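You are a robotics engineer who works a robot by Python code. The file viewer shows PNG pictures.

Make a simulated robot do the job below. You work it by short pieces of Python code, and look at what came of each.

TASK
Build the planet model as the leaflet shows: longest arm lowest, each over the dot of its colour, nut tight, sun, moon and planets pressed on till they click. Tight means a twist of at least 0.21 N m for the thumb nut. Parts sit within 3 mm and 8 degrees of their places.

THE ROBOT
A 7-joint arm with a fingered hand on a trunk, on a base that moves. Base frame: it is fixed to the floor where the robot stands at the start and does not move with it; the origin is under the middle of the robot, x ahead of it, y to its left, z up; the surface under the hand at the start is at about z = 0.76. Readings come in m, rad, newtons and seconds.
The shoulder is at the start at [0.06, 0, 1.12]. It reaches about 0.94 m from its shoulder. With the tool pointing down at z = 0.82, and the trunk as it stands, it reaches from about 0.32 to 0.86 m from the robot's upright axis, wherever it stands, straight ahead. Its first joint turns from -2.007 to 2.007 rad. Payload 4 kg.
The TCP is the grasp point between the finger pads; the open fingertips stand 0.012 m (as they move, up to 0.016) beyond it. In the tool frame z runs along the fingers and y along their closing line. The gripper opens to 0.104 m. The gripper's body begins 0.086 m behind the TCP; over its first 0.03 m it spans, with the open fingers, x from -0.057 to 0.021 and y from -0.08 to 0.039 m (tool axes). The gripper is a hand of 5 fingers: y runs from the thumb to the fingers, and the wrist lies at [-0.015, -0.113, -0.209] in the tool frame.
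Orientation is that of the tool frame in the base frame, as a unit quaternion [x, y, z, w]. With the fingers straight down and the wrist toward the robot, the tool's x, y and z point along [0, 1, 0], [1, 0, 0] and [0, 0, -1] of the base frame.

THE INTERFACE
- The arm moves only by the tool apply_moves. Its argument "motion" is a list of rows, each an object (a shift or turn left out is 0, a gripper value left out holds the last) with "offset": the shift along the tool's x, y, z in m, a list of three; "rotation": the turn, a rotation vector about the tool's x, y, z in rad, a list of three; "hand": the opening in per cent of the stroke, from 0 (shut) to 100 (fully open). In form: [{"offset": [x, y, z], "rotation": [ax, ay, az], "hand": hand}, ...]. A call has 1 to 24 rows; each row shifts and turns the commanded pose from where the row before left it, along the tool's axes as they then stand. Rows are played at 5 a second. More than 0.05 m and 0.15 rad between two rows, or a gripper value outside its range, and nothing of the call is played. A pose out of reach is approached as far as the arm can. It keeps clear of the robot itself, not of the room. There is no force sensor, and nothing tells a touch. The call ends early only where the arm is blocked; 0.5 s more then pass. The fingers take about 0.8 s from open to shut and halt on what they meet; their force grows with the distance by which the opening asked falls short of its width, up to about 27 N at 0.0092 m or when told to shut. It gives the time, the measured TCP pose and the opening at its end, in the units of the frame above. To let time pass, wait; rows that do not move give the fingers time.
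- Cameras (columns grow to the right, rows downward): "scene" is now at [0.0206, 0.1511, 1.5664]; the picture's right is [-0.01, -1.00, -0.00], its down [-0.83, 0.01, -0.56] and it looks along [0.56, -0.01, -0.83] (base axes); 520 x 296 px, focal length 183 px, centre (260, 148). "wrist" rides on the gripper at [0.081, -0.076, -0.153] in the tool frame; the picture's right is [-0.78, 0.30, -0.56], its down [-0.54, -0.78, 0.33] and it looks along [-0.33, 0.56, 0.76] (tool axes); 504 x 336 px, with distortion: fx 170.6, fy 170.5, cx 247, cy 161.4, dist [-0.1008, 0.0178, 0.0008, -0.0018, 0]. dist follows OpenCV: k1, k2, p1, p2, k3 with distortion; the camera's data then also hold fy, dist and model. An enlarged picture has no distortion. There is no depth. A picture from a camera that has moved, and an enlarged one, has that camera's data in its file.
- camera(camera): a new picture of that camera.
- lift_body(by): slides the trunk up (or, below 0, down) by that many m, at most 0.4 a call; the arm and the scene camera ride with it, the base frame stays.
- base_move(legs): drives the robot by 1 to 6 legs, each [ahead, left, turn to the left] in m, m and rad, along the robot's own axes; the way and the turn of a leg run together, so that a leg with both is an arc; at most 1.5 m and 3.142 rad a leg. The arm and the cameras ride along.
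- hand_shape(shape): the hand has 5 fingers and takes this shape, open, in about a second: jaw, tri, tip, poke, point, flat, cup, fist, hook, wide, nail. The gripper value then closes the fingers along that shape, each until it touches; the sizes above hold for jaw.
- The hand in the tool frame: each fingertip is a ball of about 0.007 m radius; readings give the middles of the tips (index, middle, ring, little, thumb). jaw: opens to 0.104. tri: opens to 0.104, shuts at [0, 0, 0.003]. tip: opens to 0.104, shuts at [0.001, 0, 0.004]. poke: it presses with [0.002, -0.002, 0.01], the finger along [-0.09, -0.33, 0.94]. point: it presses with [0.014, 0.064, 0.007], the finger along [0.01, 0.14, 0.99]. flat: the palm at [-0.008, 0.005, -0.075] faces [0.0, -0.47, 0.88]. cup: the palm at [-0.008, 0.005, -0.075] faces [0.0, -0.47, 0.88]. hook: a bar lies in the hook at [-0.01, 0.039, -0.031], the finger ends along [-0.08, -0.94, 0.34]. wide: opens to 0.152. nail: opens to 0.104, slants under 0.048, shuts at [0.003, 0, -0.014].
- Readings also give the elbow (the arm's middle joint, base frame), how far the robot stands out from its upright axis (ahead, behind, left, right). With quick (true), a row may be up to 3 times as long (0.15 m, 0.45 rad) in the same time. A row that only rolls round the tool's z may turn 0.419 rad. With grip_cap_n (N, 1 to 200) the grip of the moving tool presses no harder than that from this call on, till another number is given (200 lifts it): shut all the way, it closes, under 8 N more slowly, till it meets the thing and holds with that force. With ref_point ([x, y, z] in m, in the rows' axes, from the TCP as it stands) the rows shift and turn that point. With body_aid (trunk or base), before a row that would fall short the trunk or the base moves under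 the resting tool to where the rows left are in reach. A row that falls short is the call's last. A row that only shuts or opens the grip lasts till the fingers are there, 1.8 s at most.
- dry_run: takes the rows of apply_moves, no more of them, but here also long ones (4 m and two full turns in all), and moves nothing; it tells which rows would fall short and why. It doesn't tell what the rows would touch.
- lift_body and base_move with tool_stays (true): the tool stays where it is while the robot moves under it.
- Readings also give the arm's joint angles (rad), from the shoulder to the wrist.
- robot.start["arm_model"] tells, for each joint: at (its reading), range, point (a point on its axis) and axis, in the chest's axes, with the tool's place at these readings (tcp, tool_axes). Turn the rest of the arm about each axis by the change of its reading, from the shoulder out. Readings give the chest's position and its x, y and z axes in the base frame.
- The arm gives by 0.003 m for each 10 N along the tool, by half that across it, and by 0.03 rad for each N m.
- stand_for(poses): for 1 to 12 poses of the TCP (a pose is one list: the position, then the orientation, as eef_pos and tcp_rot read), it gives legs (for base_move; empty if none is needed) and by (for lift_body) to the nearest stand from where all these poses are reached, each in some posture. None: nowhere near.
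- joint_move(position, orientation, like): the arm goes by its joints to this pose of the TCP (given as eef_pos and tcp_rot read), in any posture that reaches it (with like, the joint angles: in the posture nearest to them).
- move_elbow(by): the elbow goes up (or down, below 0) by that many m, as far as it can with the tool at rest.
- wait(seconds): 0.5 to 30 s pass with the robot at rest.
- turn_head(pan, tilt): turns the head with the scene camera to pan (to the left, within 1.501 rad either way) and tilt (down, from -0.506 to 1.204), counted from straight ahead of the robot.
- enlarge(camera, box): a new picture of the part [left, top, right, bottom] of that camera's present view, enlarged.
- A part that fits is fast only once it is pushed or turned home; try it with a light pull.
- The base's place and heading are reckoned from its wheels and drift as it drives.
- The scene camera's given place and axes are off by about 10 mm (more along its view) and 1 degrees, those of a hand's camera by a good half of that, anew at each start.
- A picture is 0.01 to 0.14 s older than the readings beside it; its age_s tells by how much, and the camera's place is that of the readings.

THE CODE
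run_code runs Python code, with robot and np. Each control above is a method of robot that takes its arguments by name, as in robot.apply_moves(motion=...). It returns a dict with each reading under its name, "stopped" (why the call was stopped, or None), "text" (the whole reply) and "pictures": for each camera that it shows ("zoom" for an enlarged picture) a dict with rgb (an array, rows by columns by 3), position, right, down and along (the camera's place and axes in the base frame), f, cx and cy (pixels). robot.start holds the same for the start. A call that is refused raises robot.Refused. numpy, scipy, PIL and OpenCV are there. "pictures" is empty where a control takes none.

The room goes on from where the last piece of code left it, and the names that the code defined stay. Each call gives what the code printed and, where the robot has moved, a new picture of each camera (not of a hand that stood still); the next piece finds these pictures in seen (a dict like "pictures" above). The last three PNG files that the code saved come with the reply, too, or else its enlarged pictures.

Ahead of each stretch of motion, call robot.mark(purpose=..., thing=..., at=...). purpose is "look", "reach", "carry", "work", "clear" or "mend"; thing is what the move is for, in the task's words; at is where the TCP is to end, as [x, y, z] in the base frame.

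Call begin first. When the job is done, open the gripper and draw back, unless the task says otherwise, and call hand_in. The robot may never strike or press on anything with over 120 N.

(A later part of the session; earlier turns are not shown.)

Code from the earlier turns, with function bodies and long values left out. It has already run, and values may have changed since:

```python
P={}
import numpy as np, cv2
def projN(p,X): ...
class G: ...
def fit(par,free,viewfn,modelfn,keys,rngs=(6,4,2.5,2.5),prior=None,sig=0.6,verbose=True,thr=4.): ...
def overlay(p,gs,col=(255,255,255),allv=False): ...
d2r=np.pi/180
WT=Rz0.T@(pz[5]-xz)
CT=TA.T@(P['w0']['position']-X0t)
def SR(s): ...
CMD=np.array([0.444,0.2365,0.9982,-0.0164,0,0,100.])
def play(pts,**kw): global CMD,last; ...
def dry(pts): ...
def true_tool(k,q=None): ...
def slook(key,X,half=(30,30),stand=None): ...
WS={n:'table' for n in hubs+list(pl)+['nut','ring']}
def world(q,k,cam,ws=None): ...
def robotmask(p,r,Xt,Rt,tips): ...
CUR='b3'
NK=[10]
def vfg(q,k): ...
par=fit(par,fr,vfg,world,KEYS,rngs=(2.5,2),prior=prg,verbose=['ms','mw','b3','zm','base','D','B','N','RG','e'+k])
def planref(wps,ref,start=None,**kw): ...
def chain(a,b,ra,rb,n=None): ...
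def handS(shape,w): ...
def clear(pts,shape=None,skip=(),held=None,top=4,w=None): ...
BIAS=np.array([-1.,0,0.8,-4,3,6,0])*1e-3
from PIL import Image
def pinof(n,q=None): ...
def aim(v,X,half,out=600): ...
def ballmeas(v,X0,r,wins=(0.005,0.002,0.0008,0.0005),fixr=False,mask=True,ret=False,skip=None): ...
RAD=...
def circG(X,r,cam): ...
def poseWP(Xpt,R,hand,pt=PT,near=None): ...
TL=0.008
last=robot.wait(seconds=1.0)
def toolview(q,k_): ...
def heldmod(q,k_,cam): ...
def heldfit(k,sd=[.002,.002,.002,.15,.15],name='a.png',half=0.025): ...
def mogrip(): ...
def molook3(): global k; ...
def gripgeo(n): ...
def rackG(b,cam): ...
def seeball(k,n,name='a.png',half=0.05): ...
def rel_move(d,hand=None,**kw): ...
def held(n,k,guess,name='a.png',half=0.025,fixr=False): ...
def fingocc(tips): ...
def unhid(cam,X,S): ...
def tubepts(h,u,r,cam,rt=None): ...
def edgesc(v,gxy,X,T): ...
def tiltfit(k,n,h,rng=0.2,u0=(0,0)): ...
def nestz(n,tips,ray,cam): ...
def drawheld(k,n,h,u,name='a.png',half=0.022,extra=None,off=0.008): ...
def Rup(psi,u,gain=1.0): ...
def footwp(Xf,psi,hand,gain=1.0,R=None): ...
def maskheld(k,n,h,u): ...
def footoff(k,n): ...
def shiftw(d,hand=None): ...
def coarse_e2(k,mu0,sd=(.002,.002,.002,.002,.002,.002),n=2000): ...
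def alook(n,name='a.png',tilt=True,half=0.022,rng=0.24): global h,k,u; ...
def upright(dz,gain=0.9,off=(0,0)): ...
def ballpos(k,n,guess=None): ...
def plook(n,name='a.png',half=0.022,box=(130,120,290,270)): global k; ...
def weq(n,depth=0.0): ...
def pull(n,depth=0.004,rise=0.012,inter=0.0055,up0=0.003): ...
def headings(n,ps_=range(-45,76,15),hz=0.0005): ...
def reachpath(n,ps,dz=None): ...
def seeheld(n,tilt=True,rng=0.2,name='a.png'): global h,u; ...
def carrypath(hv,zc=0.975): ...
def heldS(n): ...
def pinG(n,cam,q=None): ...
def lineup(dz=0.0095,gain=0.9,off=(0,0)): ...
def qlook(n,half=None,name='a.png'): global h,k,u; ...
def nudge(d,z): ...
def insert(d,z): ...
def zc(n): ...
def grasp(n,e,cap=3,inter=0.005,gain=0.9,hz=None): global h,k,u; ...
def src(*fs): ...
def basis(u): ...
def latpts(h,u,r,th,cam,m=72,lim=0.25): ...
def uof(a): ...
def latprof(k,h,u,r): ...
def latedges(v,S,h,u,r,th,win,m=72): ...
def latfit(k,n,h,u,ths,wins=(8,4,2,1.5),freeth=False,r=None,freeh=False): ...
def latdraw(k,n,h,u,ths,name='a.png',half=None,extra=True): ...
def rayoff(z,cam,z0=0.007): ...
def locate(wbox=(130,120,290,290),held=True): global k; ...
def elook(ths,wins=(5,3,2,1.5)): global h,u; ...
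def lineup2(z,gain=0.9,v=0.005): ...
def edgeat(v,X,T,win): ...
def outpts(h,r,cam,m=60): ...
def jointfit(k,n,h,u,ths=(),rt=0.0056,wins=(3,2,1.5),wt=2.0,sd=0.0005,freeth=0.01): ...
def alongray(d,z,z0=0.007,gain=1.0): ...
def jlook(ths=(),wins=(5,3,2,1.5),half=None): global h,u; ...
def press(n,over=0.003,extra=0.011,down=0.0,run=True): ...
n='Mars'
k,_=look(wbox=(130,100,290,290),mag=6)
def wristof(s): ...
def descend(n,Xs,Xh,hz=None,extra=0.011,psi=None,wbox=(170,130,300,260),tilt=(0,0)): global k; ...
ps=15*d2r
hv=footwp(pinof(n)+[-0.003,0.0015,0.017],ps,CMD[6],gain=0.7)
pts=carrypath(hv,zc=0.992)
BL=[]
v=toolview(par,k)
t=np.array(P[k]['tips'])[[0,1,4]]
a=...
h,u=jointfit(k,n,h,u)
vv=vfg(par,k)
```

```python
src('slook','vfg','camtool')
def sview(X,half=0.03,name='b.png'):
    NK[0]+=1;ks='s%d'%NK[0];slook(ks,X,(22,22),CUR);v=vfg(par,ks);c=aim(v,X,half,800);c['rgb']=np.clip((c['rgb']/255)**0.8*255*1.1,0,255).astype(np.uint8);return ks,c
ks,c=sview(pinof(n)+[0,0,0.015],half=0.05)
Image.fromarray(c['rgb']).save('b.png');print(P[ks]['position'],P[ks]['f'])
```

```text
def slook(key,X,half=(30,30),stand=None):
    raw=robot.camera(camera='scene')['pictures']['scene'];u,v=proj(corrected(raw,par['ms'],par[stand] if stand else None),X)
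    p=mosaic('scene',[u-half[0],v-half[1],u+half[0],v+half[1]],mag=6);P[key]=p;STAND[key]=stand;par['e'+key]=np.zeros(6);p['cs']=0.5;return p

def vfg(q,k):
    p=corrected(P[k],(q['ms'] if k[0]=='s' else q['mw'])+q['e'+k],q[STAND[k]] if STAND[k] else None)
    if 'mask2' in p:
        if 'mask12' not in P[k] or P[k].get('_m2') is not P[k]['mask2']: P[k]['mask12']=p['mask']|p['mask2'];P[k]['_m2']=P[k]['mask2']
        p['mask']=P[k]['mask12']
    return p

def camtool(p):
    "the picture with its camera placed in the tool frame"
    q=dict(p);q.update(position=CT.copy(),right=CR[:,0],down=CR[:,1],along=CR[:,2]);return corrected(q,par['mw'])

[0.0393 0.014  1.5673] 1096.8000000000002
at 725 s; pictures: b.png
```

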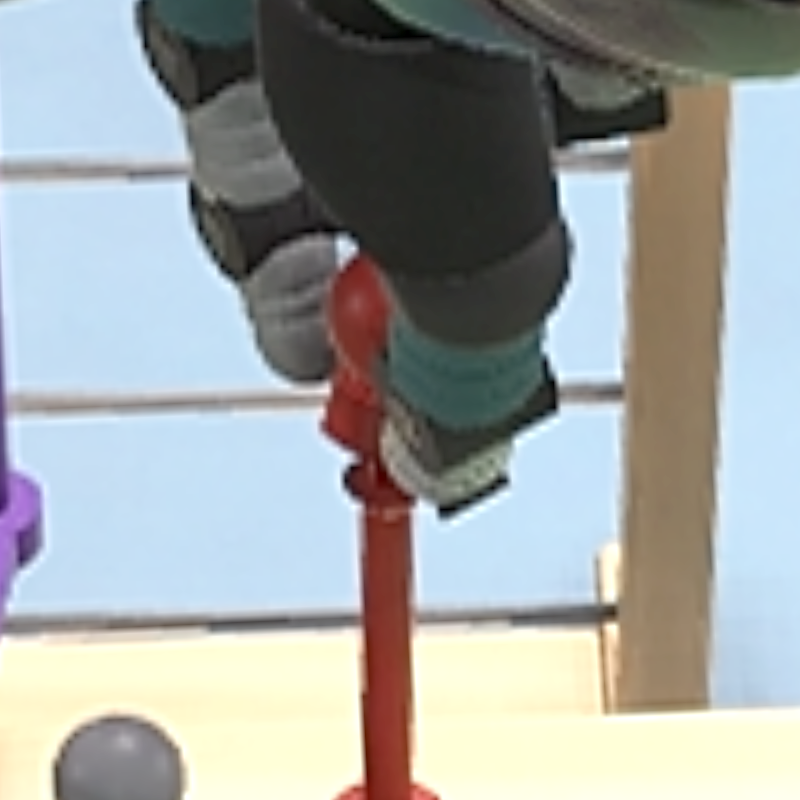

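```python
def sfit(ks):
    P[ks]['ws']=dict(WS);P[ks]['mask']=robotmask(vfg(par,ks),last,*true_tool(k),P[k]['tips'])
    e0=par['e'+ks].copy();par['e'+ks]=coarse_e2(ks,e0)
    par.update(fit(par,{'e'+ks:0.02},vfg,world,[ks],rngs=(4,3,2),verbose=False,prior=lambda q:(q['e'+ks]-e0)/np.array([.004]*3+[.004]*3),thr=3));print(np.round(par['e'+ks]*1e3,1))
def sdraw(ks,ss=(-4,0),half=0.025,name='b.png',out=600):
    X,R=true_tool(k);v=vfg(par,ks);c=aim(v,pinof(n)+[0,0,0.012],half,out);c['rgb']=np.clip((c['rgb']/255)**0.8*255*1.1,0,255).astype(np.uint8);Is=[c['rgb']]
    vt=toolview(par,k);a=h-vt['position'];a/=np.linalg.norm(a)
    for s in ss:
        hh=h+a*s*1e-3;g=G(np.eye(3),pinof(n),c['position']);g.cyl([0,0],0.0032,-0.03,-0.004)
        I=overlay(c,[circG(X+R@hh,RAD[n],c['position']),g]+pinG(n,c['position']),allv=True).copy()
        for p in projN(c,tubepts(X+R@hh,R@u,RAD[n],c['position'])[0]): cv2.circle(I,(int(p[0]),int(p[1])),2,(255,255,0),-1)
        Is.append(I)
    Image.fromarray(np.hstack(Is)).save(name)
NK[0]+=1;ks='s%d'%NK[0];slook(ks,par['base'][:3]+[0.02,-0.02,0.08],(35,30),CUR);sfit(ks);sdraw(ks)
```

```text
[-8.  -0.7  0.2 -2.   8.1  9.2]
at 725 s; pictures: b.png
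```

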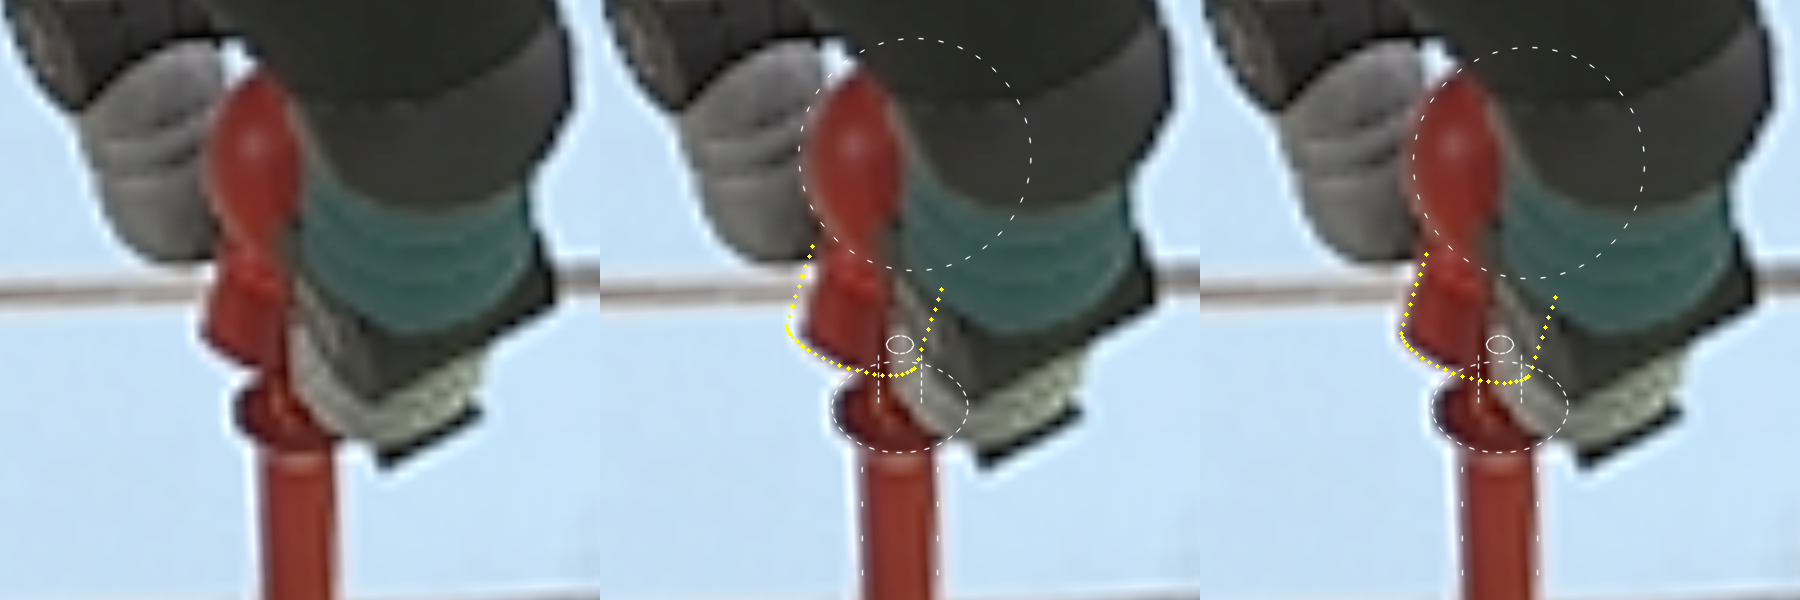

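```python
vt=toolview(par,k);a=h-vt['position'];a/=np.linalg.norm(a);h=h-a*0.0013
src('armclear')
SC=vfg(par,ks)['position'];ft=h+u*(RAD[n]+TL)
for p in range(-75,91,15):
    R=Rup(p*d2r,u);g=poseWP(pinof(n)+[0,0,0.009],R,CMD[6],pt=ft);X=g[:3]+BIAS[:3];cam=X+R@CT;w_=cam-pinof(n)
    S=np.vstack(list(handS('tri',0.012).values()));S=np.c_[S[:,:3]@R.T+X,S[:,3]]
    T=np.array([pinof(n)+[0,y,z] for y in (-.0056,0,.0056) for z in (0.0,0.009,0.012)]);vis=unhid(SC,T,S).reshape(3,3).astype(int)
    print(p,'cam az %.0f el %.0f'%(np.degrees(np.arctan2(w_[1],w_[0])),np.degrees(np.arcsin(w_[2]/np.linalg.norm(w_)))),'wrist',np.round(X+R@WT,2),vis.tolist(),end=' ');clear(np.vstack([g,g]),top=3)
```

```text
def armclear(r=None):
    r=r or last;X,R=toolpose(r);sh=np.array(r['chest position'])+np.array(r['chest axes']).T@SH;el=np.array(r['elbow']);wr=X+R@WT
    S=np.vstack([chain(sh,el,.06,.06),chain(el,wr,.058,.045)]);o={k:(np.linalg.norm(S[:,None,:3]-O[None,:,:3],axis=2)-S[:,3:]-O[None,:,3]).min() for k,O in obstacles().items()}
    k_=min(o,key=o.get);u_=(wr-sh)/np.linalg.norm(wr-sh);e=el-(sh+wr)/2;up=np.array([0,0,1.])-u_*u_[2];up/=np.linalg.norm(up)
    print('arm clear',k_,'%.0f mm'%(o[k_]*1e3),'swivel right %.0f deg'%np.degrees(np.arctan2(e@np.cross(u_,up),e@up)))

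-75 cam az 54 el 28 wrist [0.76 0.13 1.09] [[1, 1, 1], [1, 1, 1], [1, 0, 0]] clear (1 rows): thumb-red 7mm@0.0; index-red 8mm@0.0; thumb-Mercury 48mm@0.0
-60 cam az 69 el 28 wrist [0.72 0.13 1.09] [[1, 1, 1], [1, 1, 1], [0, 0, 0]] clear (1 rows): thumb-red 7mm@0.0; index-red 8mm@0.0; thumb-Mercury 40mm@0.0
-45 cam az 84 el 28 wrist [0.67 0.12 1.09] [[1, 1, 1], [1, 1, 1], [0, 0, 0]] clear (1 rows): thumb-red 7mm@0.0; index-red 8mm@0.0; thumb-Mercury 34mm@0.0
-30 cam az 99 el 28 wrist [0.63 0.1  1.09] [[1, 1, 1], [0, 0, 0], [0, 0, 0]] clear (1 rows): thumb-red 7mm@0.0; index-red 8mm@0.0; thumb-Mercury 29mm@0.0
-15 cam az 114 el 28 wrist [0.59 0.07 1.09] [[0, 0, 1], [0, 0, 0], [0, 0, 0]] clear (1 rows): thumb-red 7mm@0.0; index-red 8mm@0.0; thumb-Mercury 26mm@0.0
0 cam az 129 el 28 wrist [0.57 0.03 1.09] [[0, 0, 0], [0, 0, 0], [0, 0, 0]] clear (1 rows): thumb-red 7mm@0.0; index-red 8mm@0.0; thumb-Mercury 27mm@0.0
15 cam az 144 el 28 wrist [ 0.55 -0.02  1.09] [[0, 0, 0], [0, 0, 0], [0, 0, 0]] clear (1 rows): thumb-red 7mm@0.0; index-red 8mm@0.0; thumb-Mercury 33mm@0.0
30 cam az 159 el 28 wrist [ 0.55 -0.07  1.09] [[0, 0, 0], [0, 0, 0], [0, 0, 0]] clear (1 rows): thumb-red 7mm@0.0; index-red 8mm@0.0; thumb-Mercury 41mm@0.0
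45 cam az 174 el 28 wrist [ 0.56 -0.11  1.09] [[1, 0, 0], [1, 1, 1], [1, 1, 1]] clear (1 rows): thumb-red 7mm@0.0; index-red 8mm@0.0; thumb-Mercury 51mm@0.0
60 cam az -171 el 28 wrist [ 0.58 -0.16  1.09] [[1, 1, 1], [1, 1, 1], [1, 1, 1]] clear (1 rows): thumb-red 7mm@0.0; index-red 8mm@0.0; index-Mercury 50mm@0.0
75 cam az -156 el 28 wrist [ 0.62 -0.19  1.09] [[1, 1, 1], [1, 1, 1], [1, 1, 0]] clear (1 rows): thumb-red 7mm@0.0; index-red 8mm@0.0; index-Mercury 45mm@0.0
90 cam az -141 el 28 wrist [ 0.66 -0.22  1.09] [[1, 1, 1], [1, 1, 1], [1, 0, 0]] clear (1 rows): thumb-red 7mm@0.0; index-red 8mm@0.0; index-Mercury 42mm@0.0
at 725 s; pictures: none, as the robot has not moved
```

```python
ps=85*d2r;R=Rup(ps,u);g=poseWP(pinof(n)+[0,0,0.0125],R,CMD[6],pt=ft);gr_=g.copy();gr_[:3]+=SR(g)@ft;a0=CMD.copy();a0[:3]+=SR(CMD)@ft
m1=0.75*a0+0.25*gr_;m1[2]=gr_[2]+0.008;m2=0.1*a0+0.9*gr_;m2[2]=gr_[2]+0.007
pts=planref([m1,m2,gr_],ft,v=0.005,w=0.10,smooth=0.5);clear(pts,held=heldS(n),top=6);dry(pts);print(np.round(g,3))
```

```text
clear (15 rows): HELD-red 3mm@15.0; thumb-red 10mm@15.0; index-red 11mm@0.0; thumb-Mercury 45mm@0.0; index-Mercury 45mm@15.0; thumb-grey 54mm@0.0
dry: every row is in reach
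fingertips at the last pose, as now bent (base frame): [[0.731, -0.038, 0.94], [0.746, -0.041, 0.948], [0.731, -0.075, 1.001], [0.738, -0.079, 1.011], [0.738, -0.065, 0.938]]
[ 0.737 -0.051  0.945  1.505  0.233 -0.514 12.194]
at 725 s; pictures: scene, wrist
```

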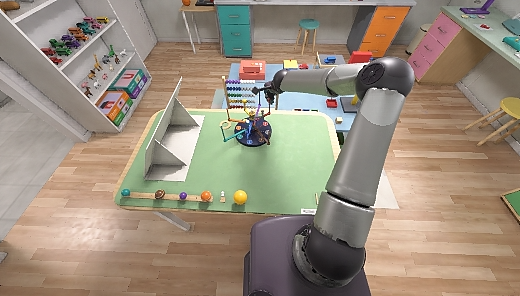

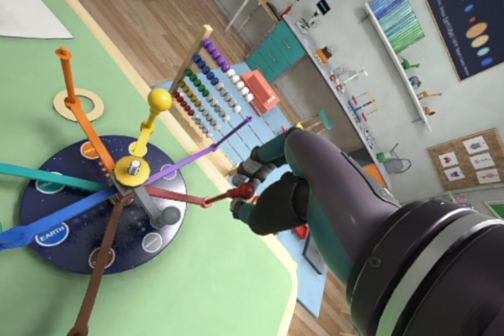

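```python
robot.mark(purpose='mend',thing='Mars',at=[float(x) for x in g[:3]])
play(pts)
WB=(60,90,330,336)
def jlook(ths=(),wins=(5,3,2,1.5),half=None,keep=0.6,off=0.0):
    global h,u
    locate(WB);vt=toolview(par,k);a,d,ni=ballmeas(vt,h,RAD[n],wins=(0.004,0.0012,0.0006,0.0005),mask=False);h2=vt['position']+a*d;w=h-vt['position'];side=np.linalg.norm(w-a*(w@a))
    print('ball by size',np.round(h2*1e3,2),ni,'shift across the view %.2f, along %.2f'%(side*1e3,(d-w@a)*1e3))
    if side>0.0004: keep=min(keep,0.5)
    h=vt['position']+a*(keep*(w@a)+(1-keep)*(d+off))
    if side>0.0004: u=tiltfit(k,n,h,rng=0.25,u0=u[:2])
    h,u=jointfit(k,n,h,u,ths,wins=wins);d=footoff(k,n);cam=vfg(par,k)['position'];print('off the ray',np.round((d[:2]-rayoff(d[2],cam))*1e3,2));latdraw(k,n,h,u,ths,half=half);return d
d=jlook(off=-0.0013)
NK[0]+=1;ks='s%d'%NK[0];slook(ks,par['base'][:3]+[0.02,-0.02,0.08],(35,30),CUR);sfit(ks);sdraw(ks,ss=(-1.5,0))
```

```text
t 728.2 rows 15 meas-cmd mm [ 0.  -0.9 -0.5] mrad [-9. -3.  2.] w 0.012 q [0.723, 1.681, 1.67, 1.218, -0.988, 0.84, -1.464] ["joints allow a turn about the tool's z of: [0.698, -1.92]"] 
BIAS mm [-4.1 -3.  -1.2] mrad [-19.3  -7.1   0.2]
ball by size [-2.09  4.11 -1.9 ] 110 shift across the view 0.19, along 1.09
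w268 h [-1.64  3.68 -2.89] lean [ 25.6 -13.1] r 9.45 rt 5.58 [] [43, 36]
foot - pin mm [-0.92 -1.27 13.63] lean deg [2.6 1.6]
off the ray [8.82 5.26]
[-7.9 -0.4 -0.2 -1.8  7.9  9.3]
at 728 s; pictures: scene, wrist, a.png, b.png
```

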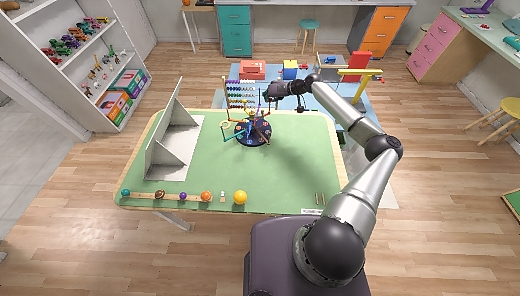

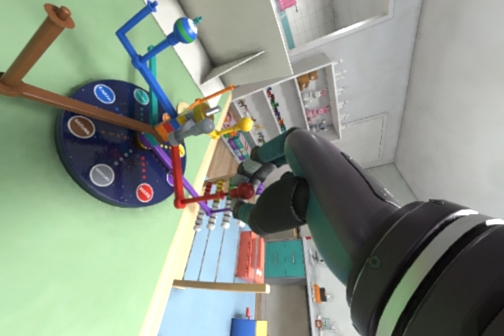

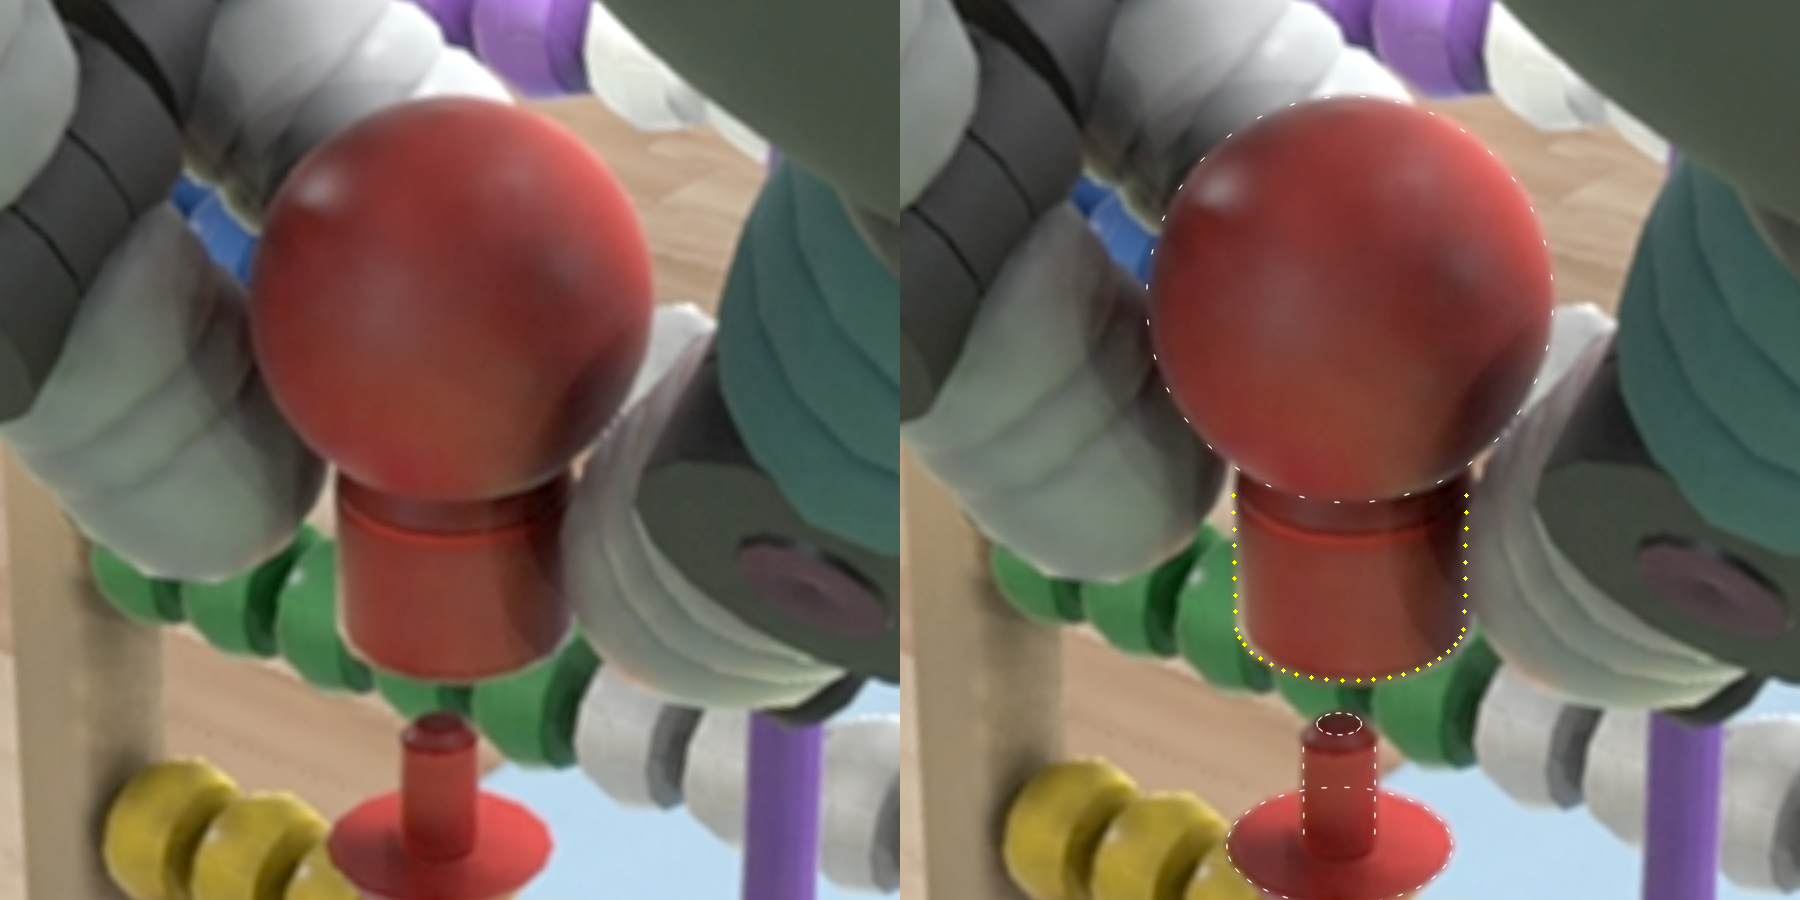

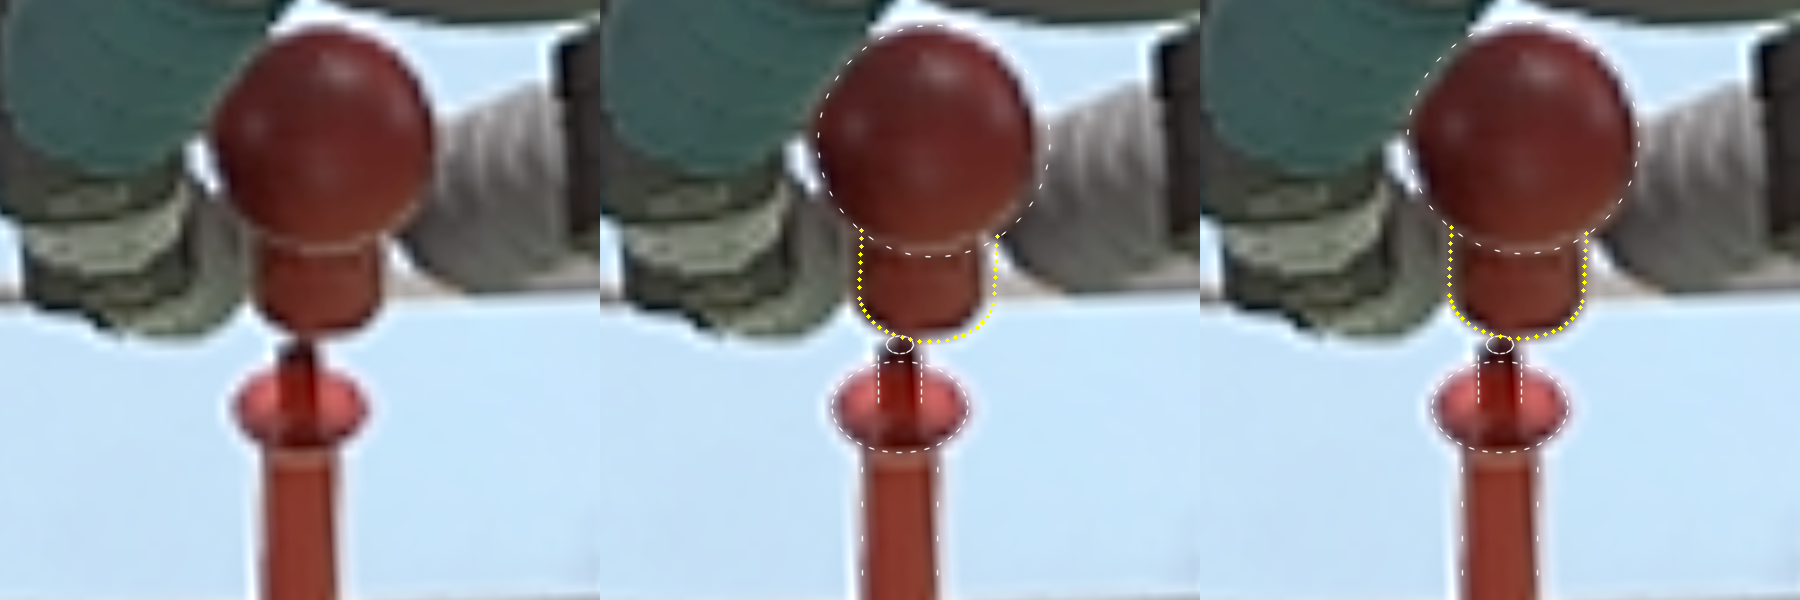

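```python
robot.mark(purpose='carry',thing='Mars',at=[float(x) for x in pinof(n)+[0,0,RAD[n]+TL]])
BL=[BIAS.copy()]
nudge(d,0.0085)
d=jlook(off=-0.0012,keep=0.85);BL.append(BIAS.copy())
```

```text
t 729.0 rows 2 meas-cmd mm [-0.8 -1.5 -0.6] mrad [-9. -3.  2.] w 0.012 q [0.719, 1.689, 1.667, 1.213, -0.99, 0.834, -1.473] ["joints allow a turn about the tool's z of: [0.698, -1.92]"] 
BIAS mm [-4.1 -3.5 -1.5] mrad [-18.9  -7.1  -0.5]
ball by size [-2.03  4.05 -2.03] 113 shift across the view 0.06, along 1.02
w270 h [-1.63  3.67 -2.91] lean [ 25.1 -12.9] r 9.44 rt 5.61 [] [42, 30]
foot - pin mm [ 0.13 -0.47  8.19] lean deg [3.  1.7]
off the ray [1.97 0.76]
at 729 s; pictures: scene, wrist, a.png
```

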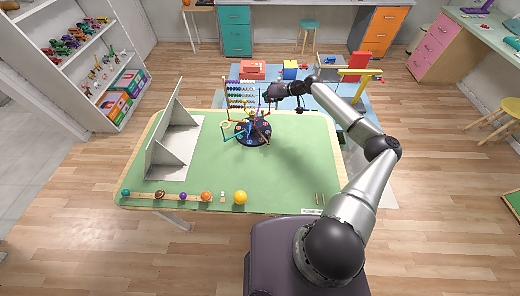

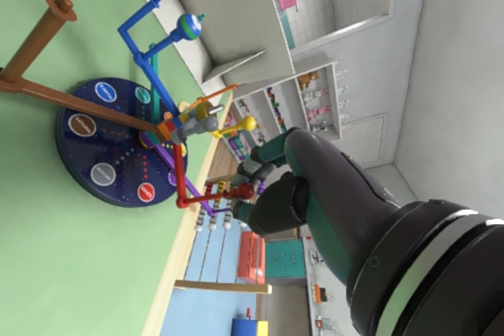

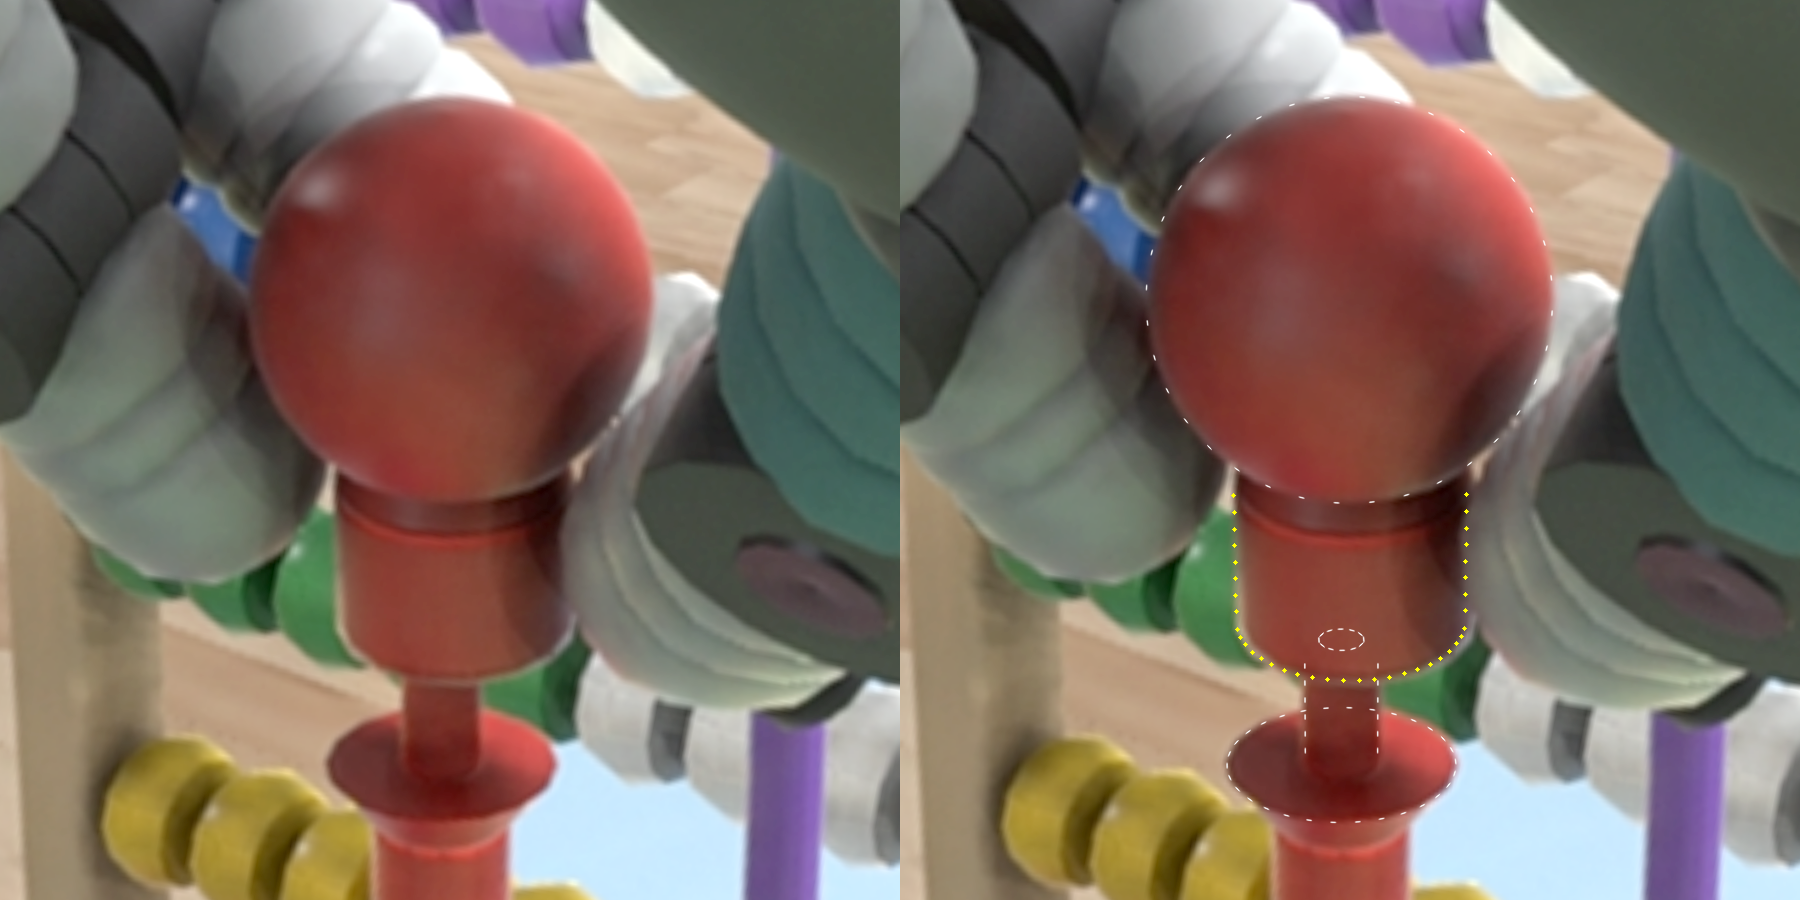

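```python
def dmean(d):
    "the foot's offset as it would be with the mean of the arm's last errors"
    return d+np.r_[(np.mean(BL,0)-BL[-1])[:2],0]
insert(dmean(d)+[0.0001,-0.00012,0],0.0054)
d=jlook(off=-0.0012,keep=0.85);BL.append(BIAS.copy())
```

```text
t 730.0 rows 3 meas-cmd mm [-0.2 -1.7 -0. ] mrad [-9. -3.  2.] w 0.012 q [0.721, 1.691, 1.662, 1.218, -0.991, 0.829, -1.473] ["joints allow a turn about the tool's z of: [0.698, -1.92]"] 
BIAS mm [-4.7 -2.8 -1.2] mrad [-18.2  -8.3  -0.1]
ball by size [-2.03  4.07 -1.98] 111 shift across the view 0.07, along 1.09
w271 h [-1.59  3.65 -2.9 ] lean [ 25.1 -14.4] r 9.45 rt 5.34 [] [43, 30]
foot - pin mm [-0.8   0.15  5.74] lean deg [2.8 0.2]
off the ray [-2.8  -1.17]
at 730 s; pictures: scene, wrist, a.png
```

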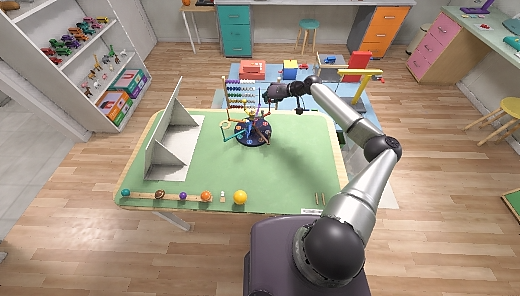

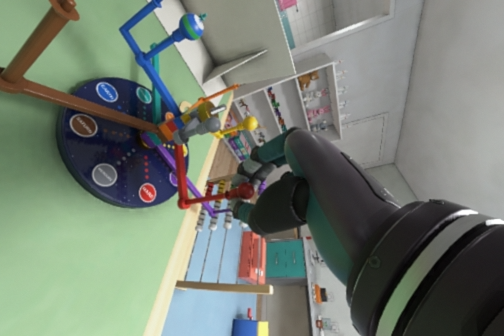

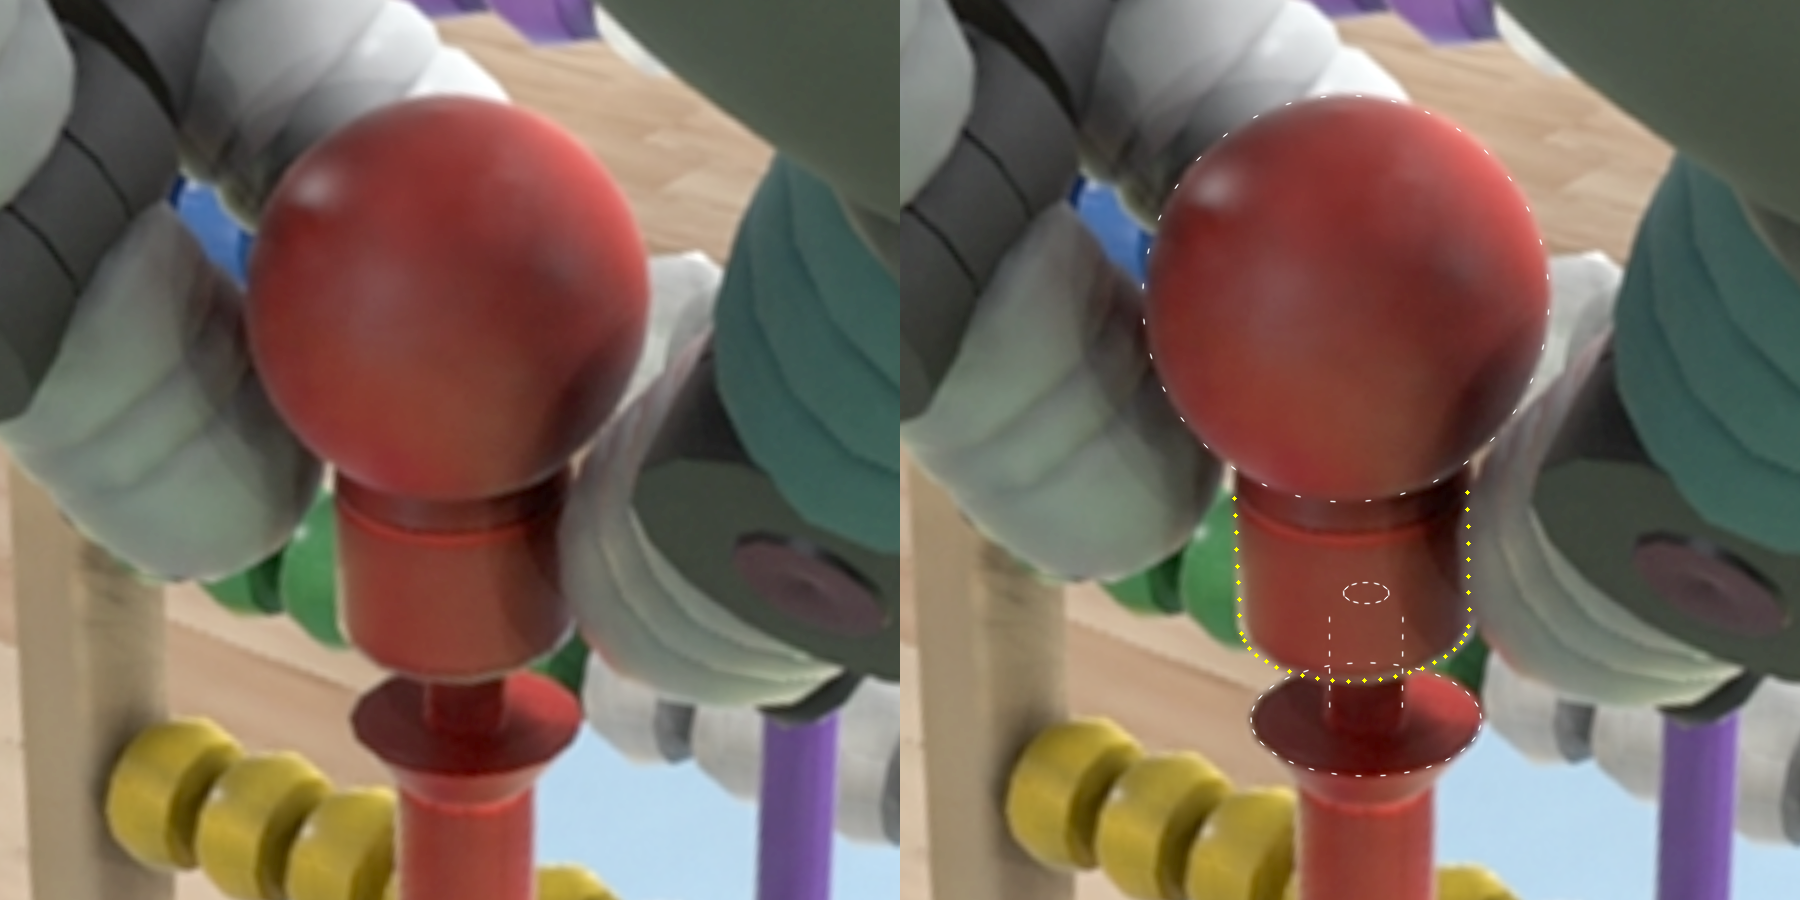

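```python
play(np.vstack([CMD,shiftw([0.0004,-0.0001,-0.0015]),shiftw([0.0005,-0.0001,-0.003]),shiftw([0.0005,-0.0001,-0.004])]))
d=jlook(off=-0.0012,keep=0.85);BL.append(BIAS.copy())
def tipgap(pts,Xb,r):
    out=[]
    for s in pts:
        S=handS('tri',s[6]*0.00104);hb=SR(s+BIAS).T@(Xb-s[:3]-BIAS[:3]);ax=SR(s+BIAS).T@[0,0,-1.];H=np.vstack([S['index'],S['thumb']]);B=np.vstack([np.r_[hb,r],chain(hb+ax*r,hb+ax*(r+0.006),.0056,.0056)])
        out.append(int(round(1e3*(np.linalg.norm(H[:,None,:3]-B[None,:,:3],axis=2)-H[:,3:]-B[None,:,3]).min())))
    print('gap to the planet',out)
pts=press(n,run=False);clear(pts,skip=(n,));tipgap(pts,pinof(n)+[0,0,RAD[n]+TL+0.0013],RAD[n]);dry(pts)
```

```text
t 731.1 rows 3 meas-cmd mm [ 0.1 -1.1  0.5] mrad [-9. -3.  2.] w 0.012 q [0.717, 1.696, 1.66, 1.211, -0.99, 0.827, -1.48] ["joints allow a turn about the tool's z of: [0.698, -1.92]"] 
BIAS mm [-4.  -3.  -0.9] mrad [-18.9  -7.1  -0.2]
ball by size [-2.    4.   -2.13] 110 shift across the view 0.04, along 0.94
w272 h [-1.59  3.62 -2.93] lean [ 27.3 -16.7] r 9.46 rt 5.56 [] [44, 28]
foot - pin mm [-0.39 -0.86  2.01] lean deg [ 0.3 -1.9]
off the ray [-8.64 -6.35]
clear (13 rows): index-red 4mm@0.0; thumb-red 4mm@0.0; index-Mercury 38mm@1.0; curl-red 46mm@0.0
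gap to the planet [-3, 3, 4, 5, 5, 6, 7, 8, 10, 12, 5, 3, 1, -1]
dry: every row is in reach
fingertips at the last pose, as now bent (base frame): [[0.73, -0.036, 0.948], [0.748, -0.038, 0.948], [0.763, -0.059, 1.008], [0.774, -0.061, 1.014], [0.737, -0.063, 0.949]]
at 731 s; pictures: scene, wrist, a.png
```

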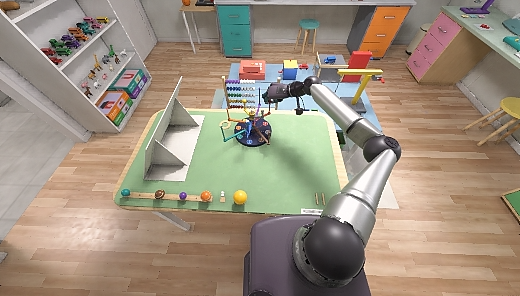

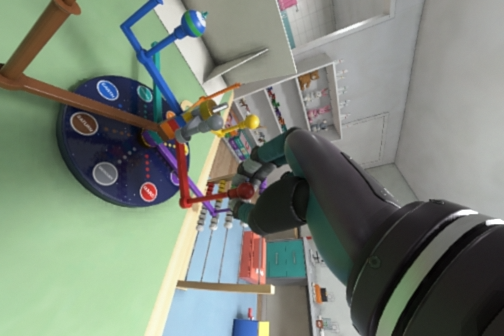

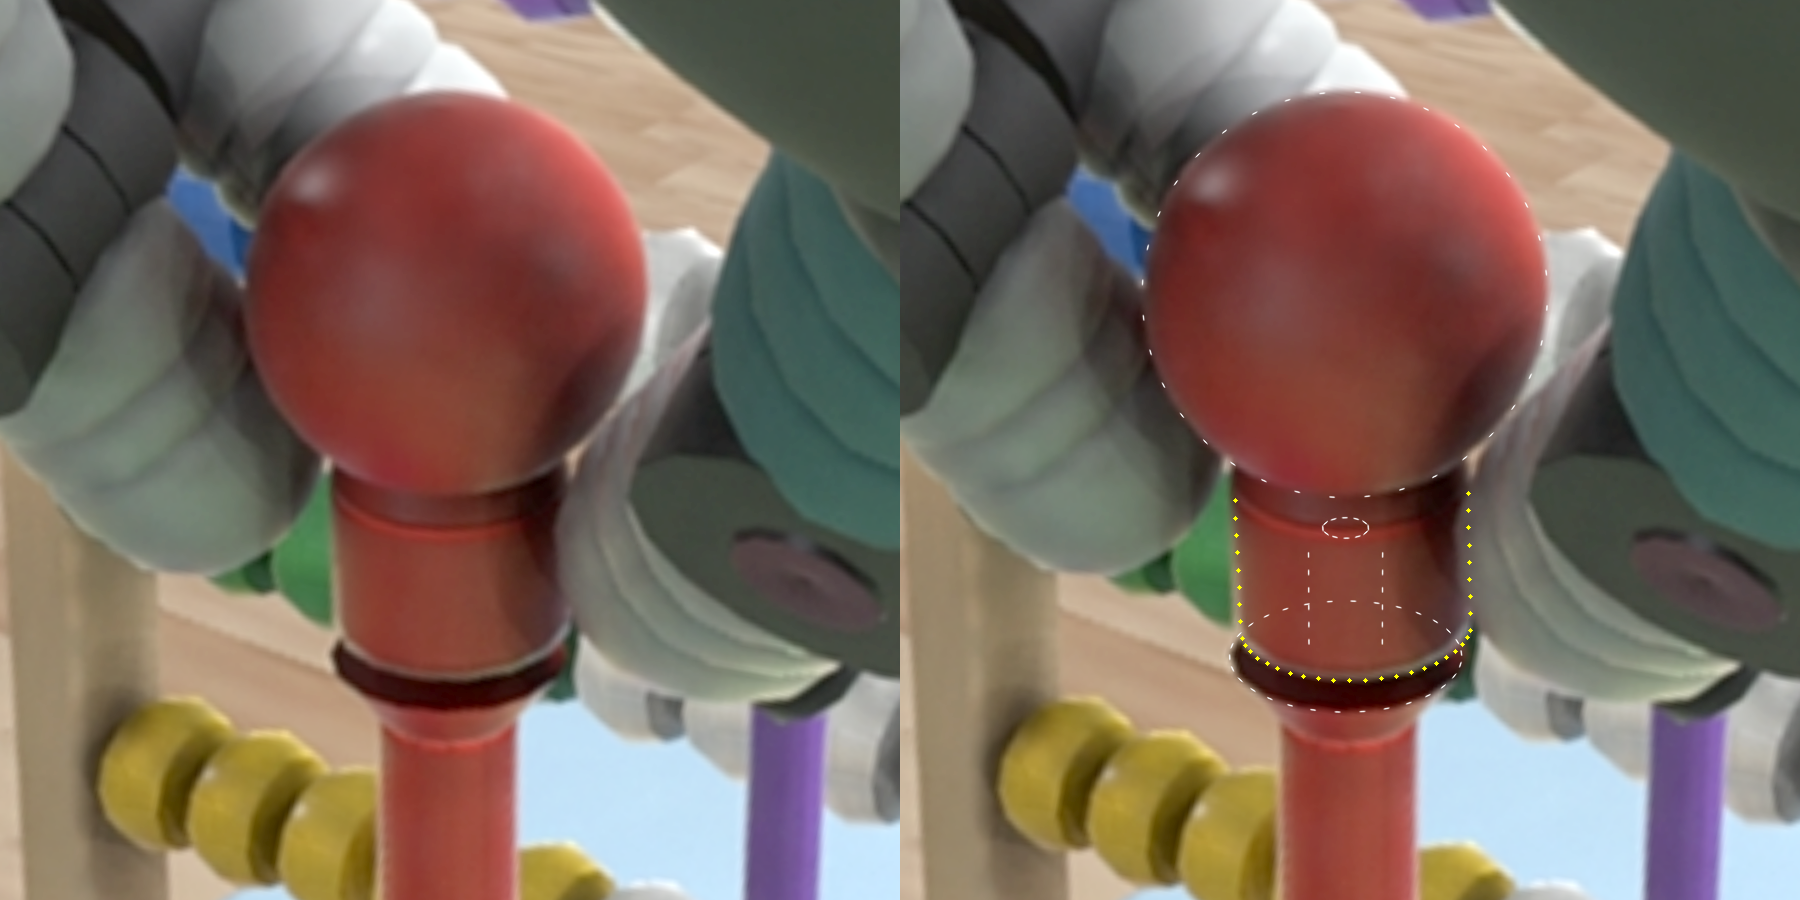

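```python
robot.mark(purpose='work',thing='Mars',at=[float(x) for x in pts[-1][:3]])
play(pts[:-3],grip_cap_n=8)
hb=plook(n,half=0.028,box=WB)
```

```text
t 735.8 rows 10 meas-cmd mm [ 0.8 -1.8  1. ] mrad [-6.  1.  5.] w 0.0 q [0.328, 1.494, 1.559, 0.59, -0.899, 1.422, -1.271] ["joints allow a turn about the tool's z of: [3.142, -0.175]"] 
BIAS mm [-3.1 -2.8  0.5] mrad [-19.3  -1.8   3.5]
seated ball in tool [ 1.   1.  25.9]
at 736 s; pictures: scene, wrist, a.png
```

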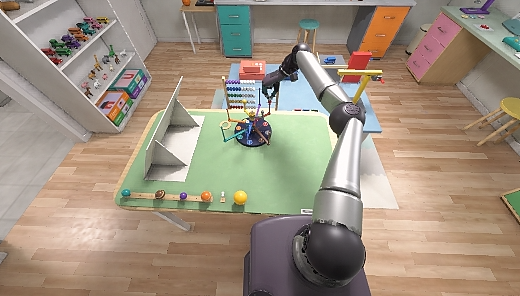

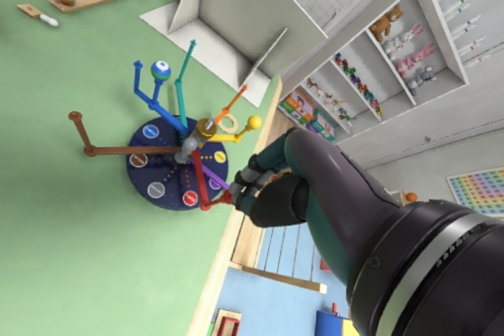

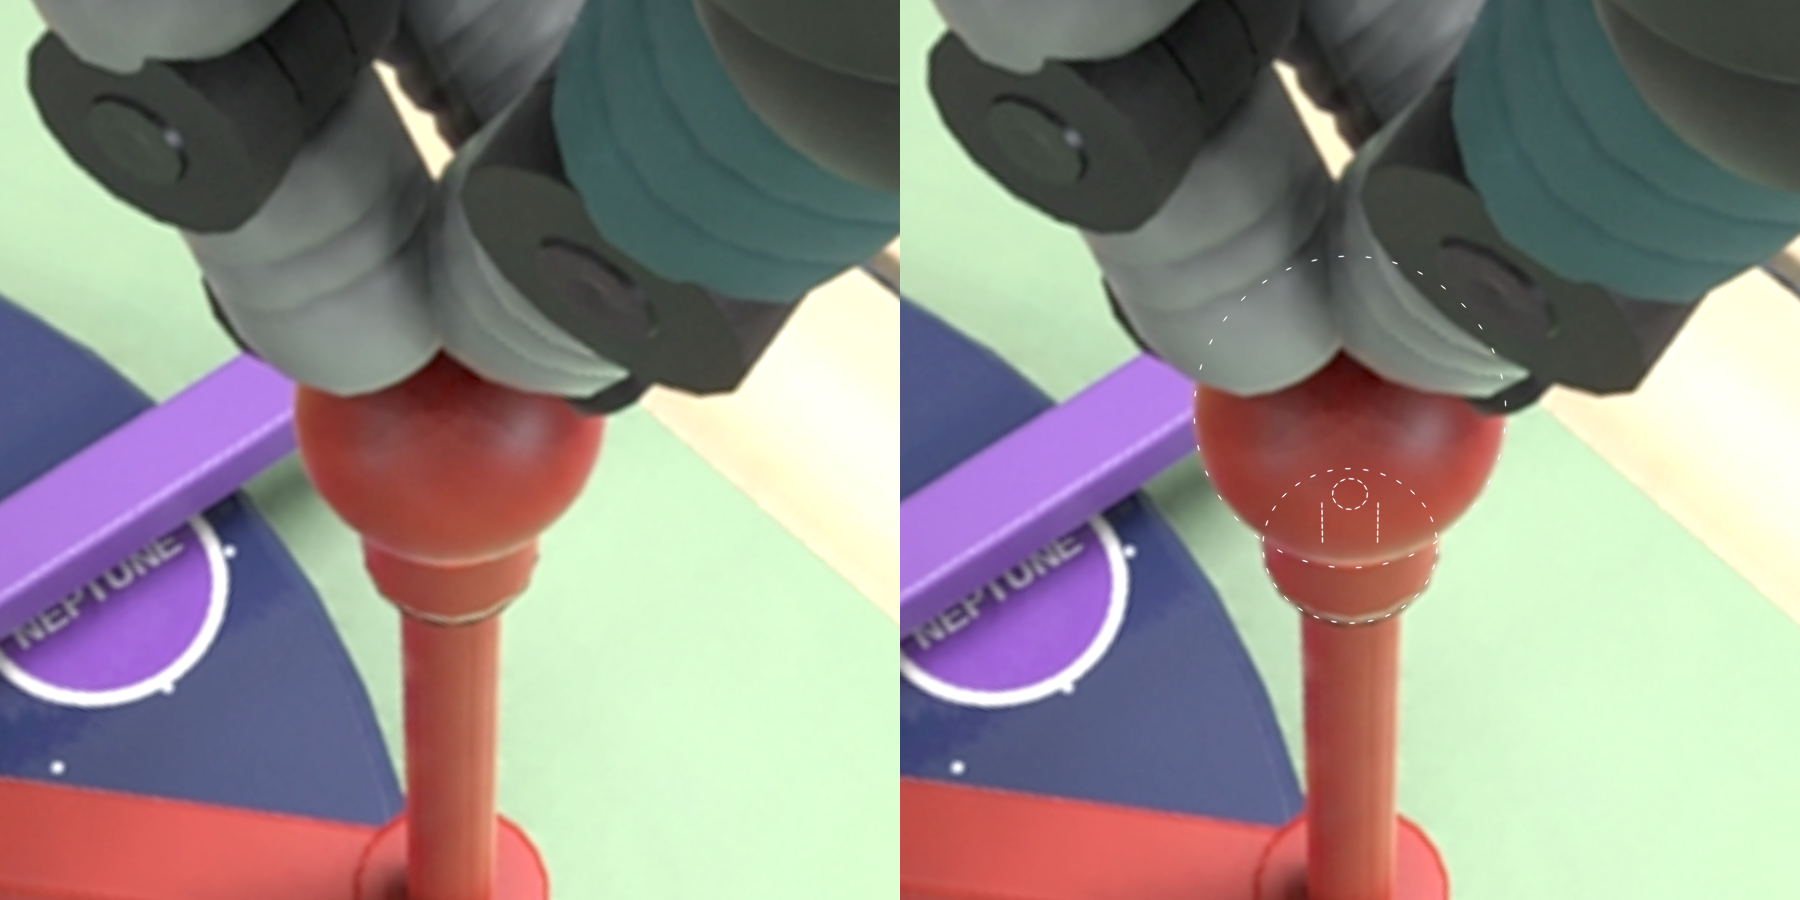

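```python
def push(n,hb,over=0.003,ty=0.0012):
    dn=rel_move(hb-[0.0003,ty,zc(n)-over]);m=CMD+0.4*(dn-CMD);m[:2]=dn[:2]
    play(np.vstack([CMD,m,(m+dn)/2,dn]),grip_cap_n=8);print(np.array(last['fingertips'])[[0,1,4]].tolist(),'contact at %.1f'%(zc(n)*1e3))
push(n,hb)
hb=plook(n,half=0.028,box=WB)
```

```text
t 737.0 rows 3 meas-cmd mm [-0.6 -0.9  1.6] mrad [-8.  1. -1.] w 0.0 q [0.339, 1.503, 1.553, 0.609, -0.897, 1.403, -1.271] ["joints allow a turn about the tool's z of: [3.142, -0.175]"] 
[[0.0085, 0.0003, 0.0039], [-0.0089, 0.0006, 0.0036], [-0.0001, -0.0062, 0.0019]] contact at 20.5
BIAS mm [-3.3 -1.5  3.1] mrad [-19.4  -1.3   1.8]
seated ball in tool [ 0.1 -0.1 20. ]
at 737 s; pictures: scene, wrist, a.png
```

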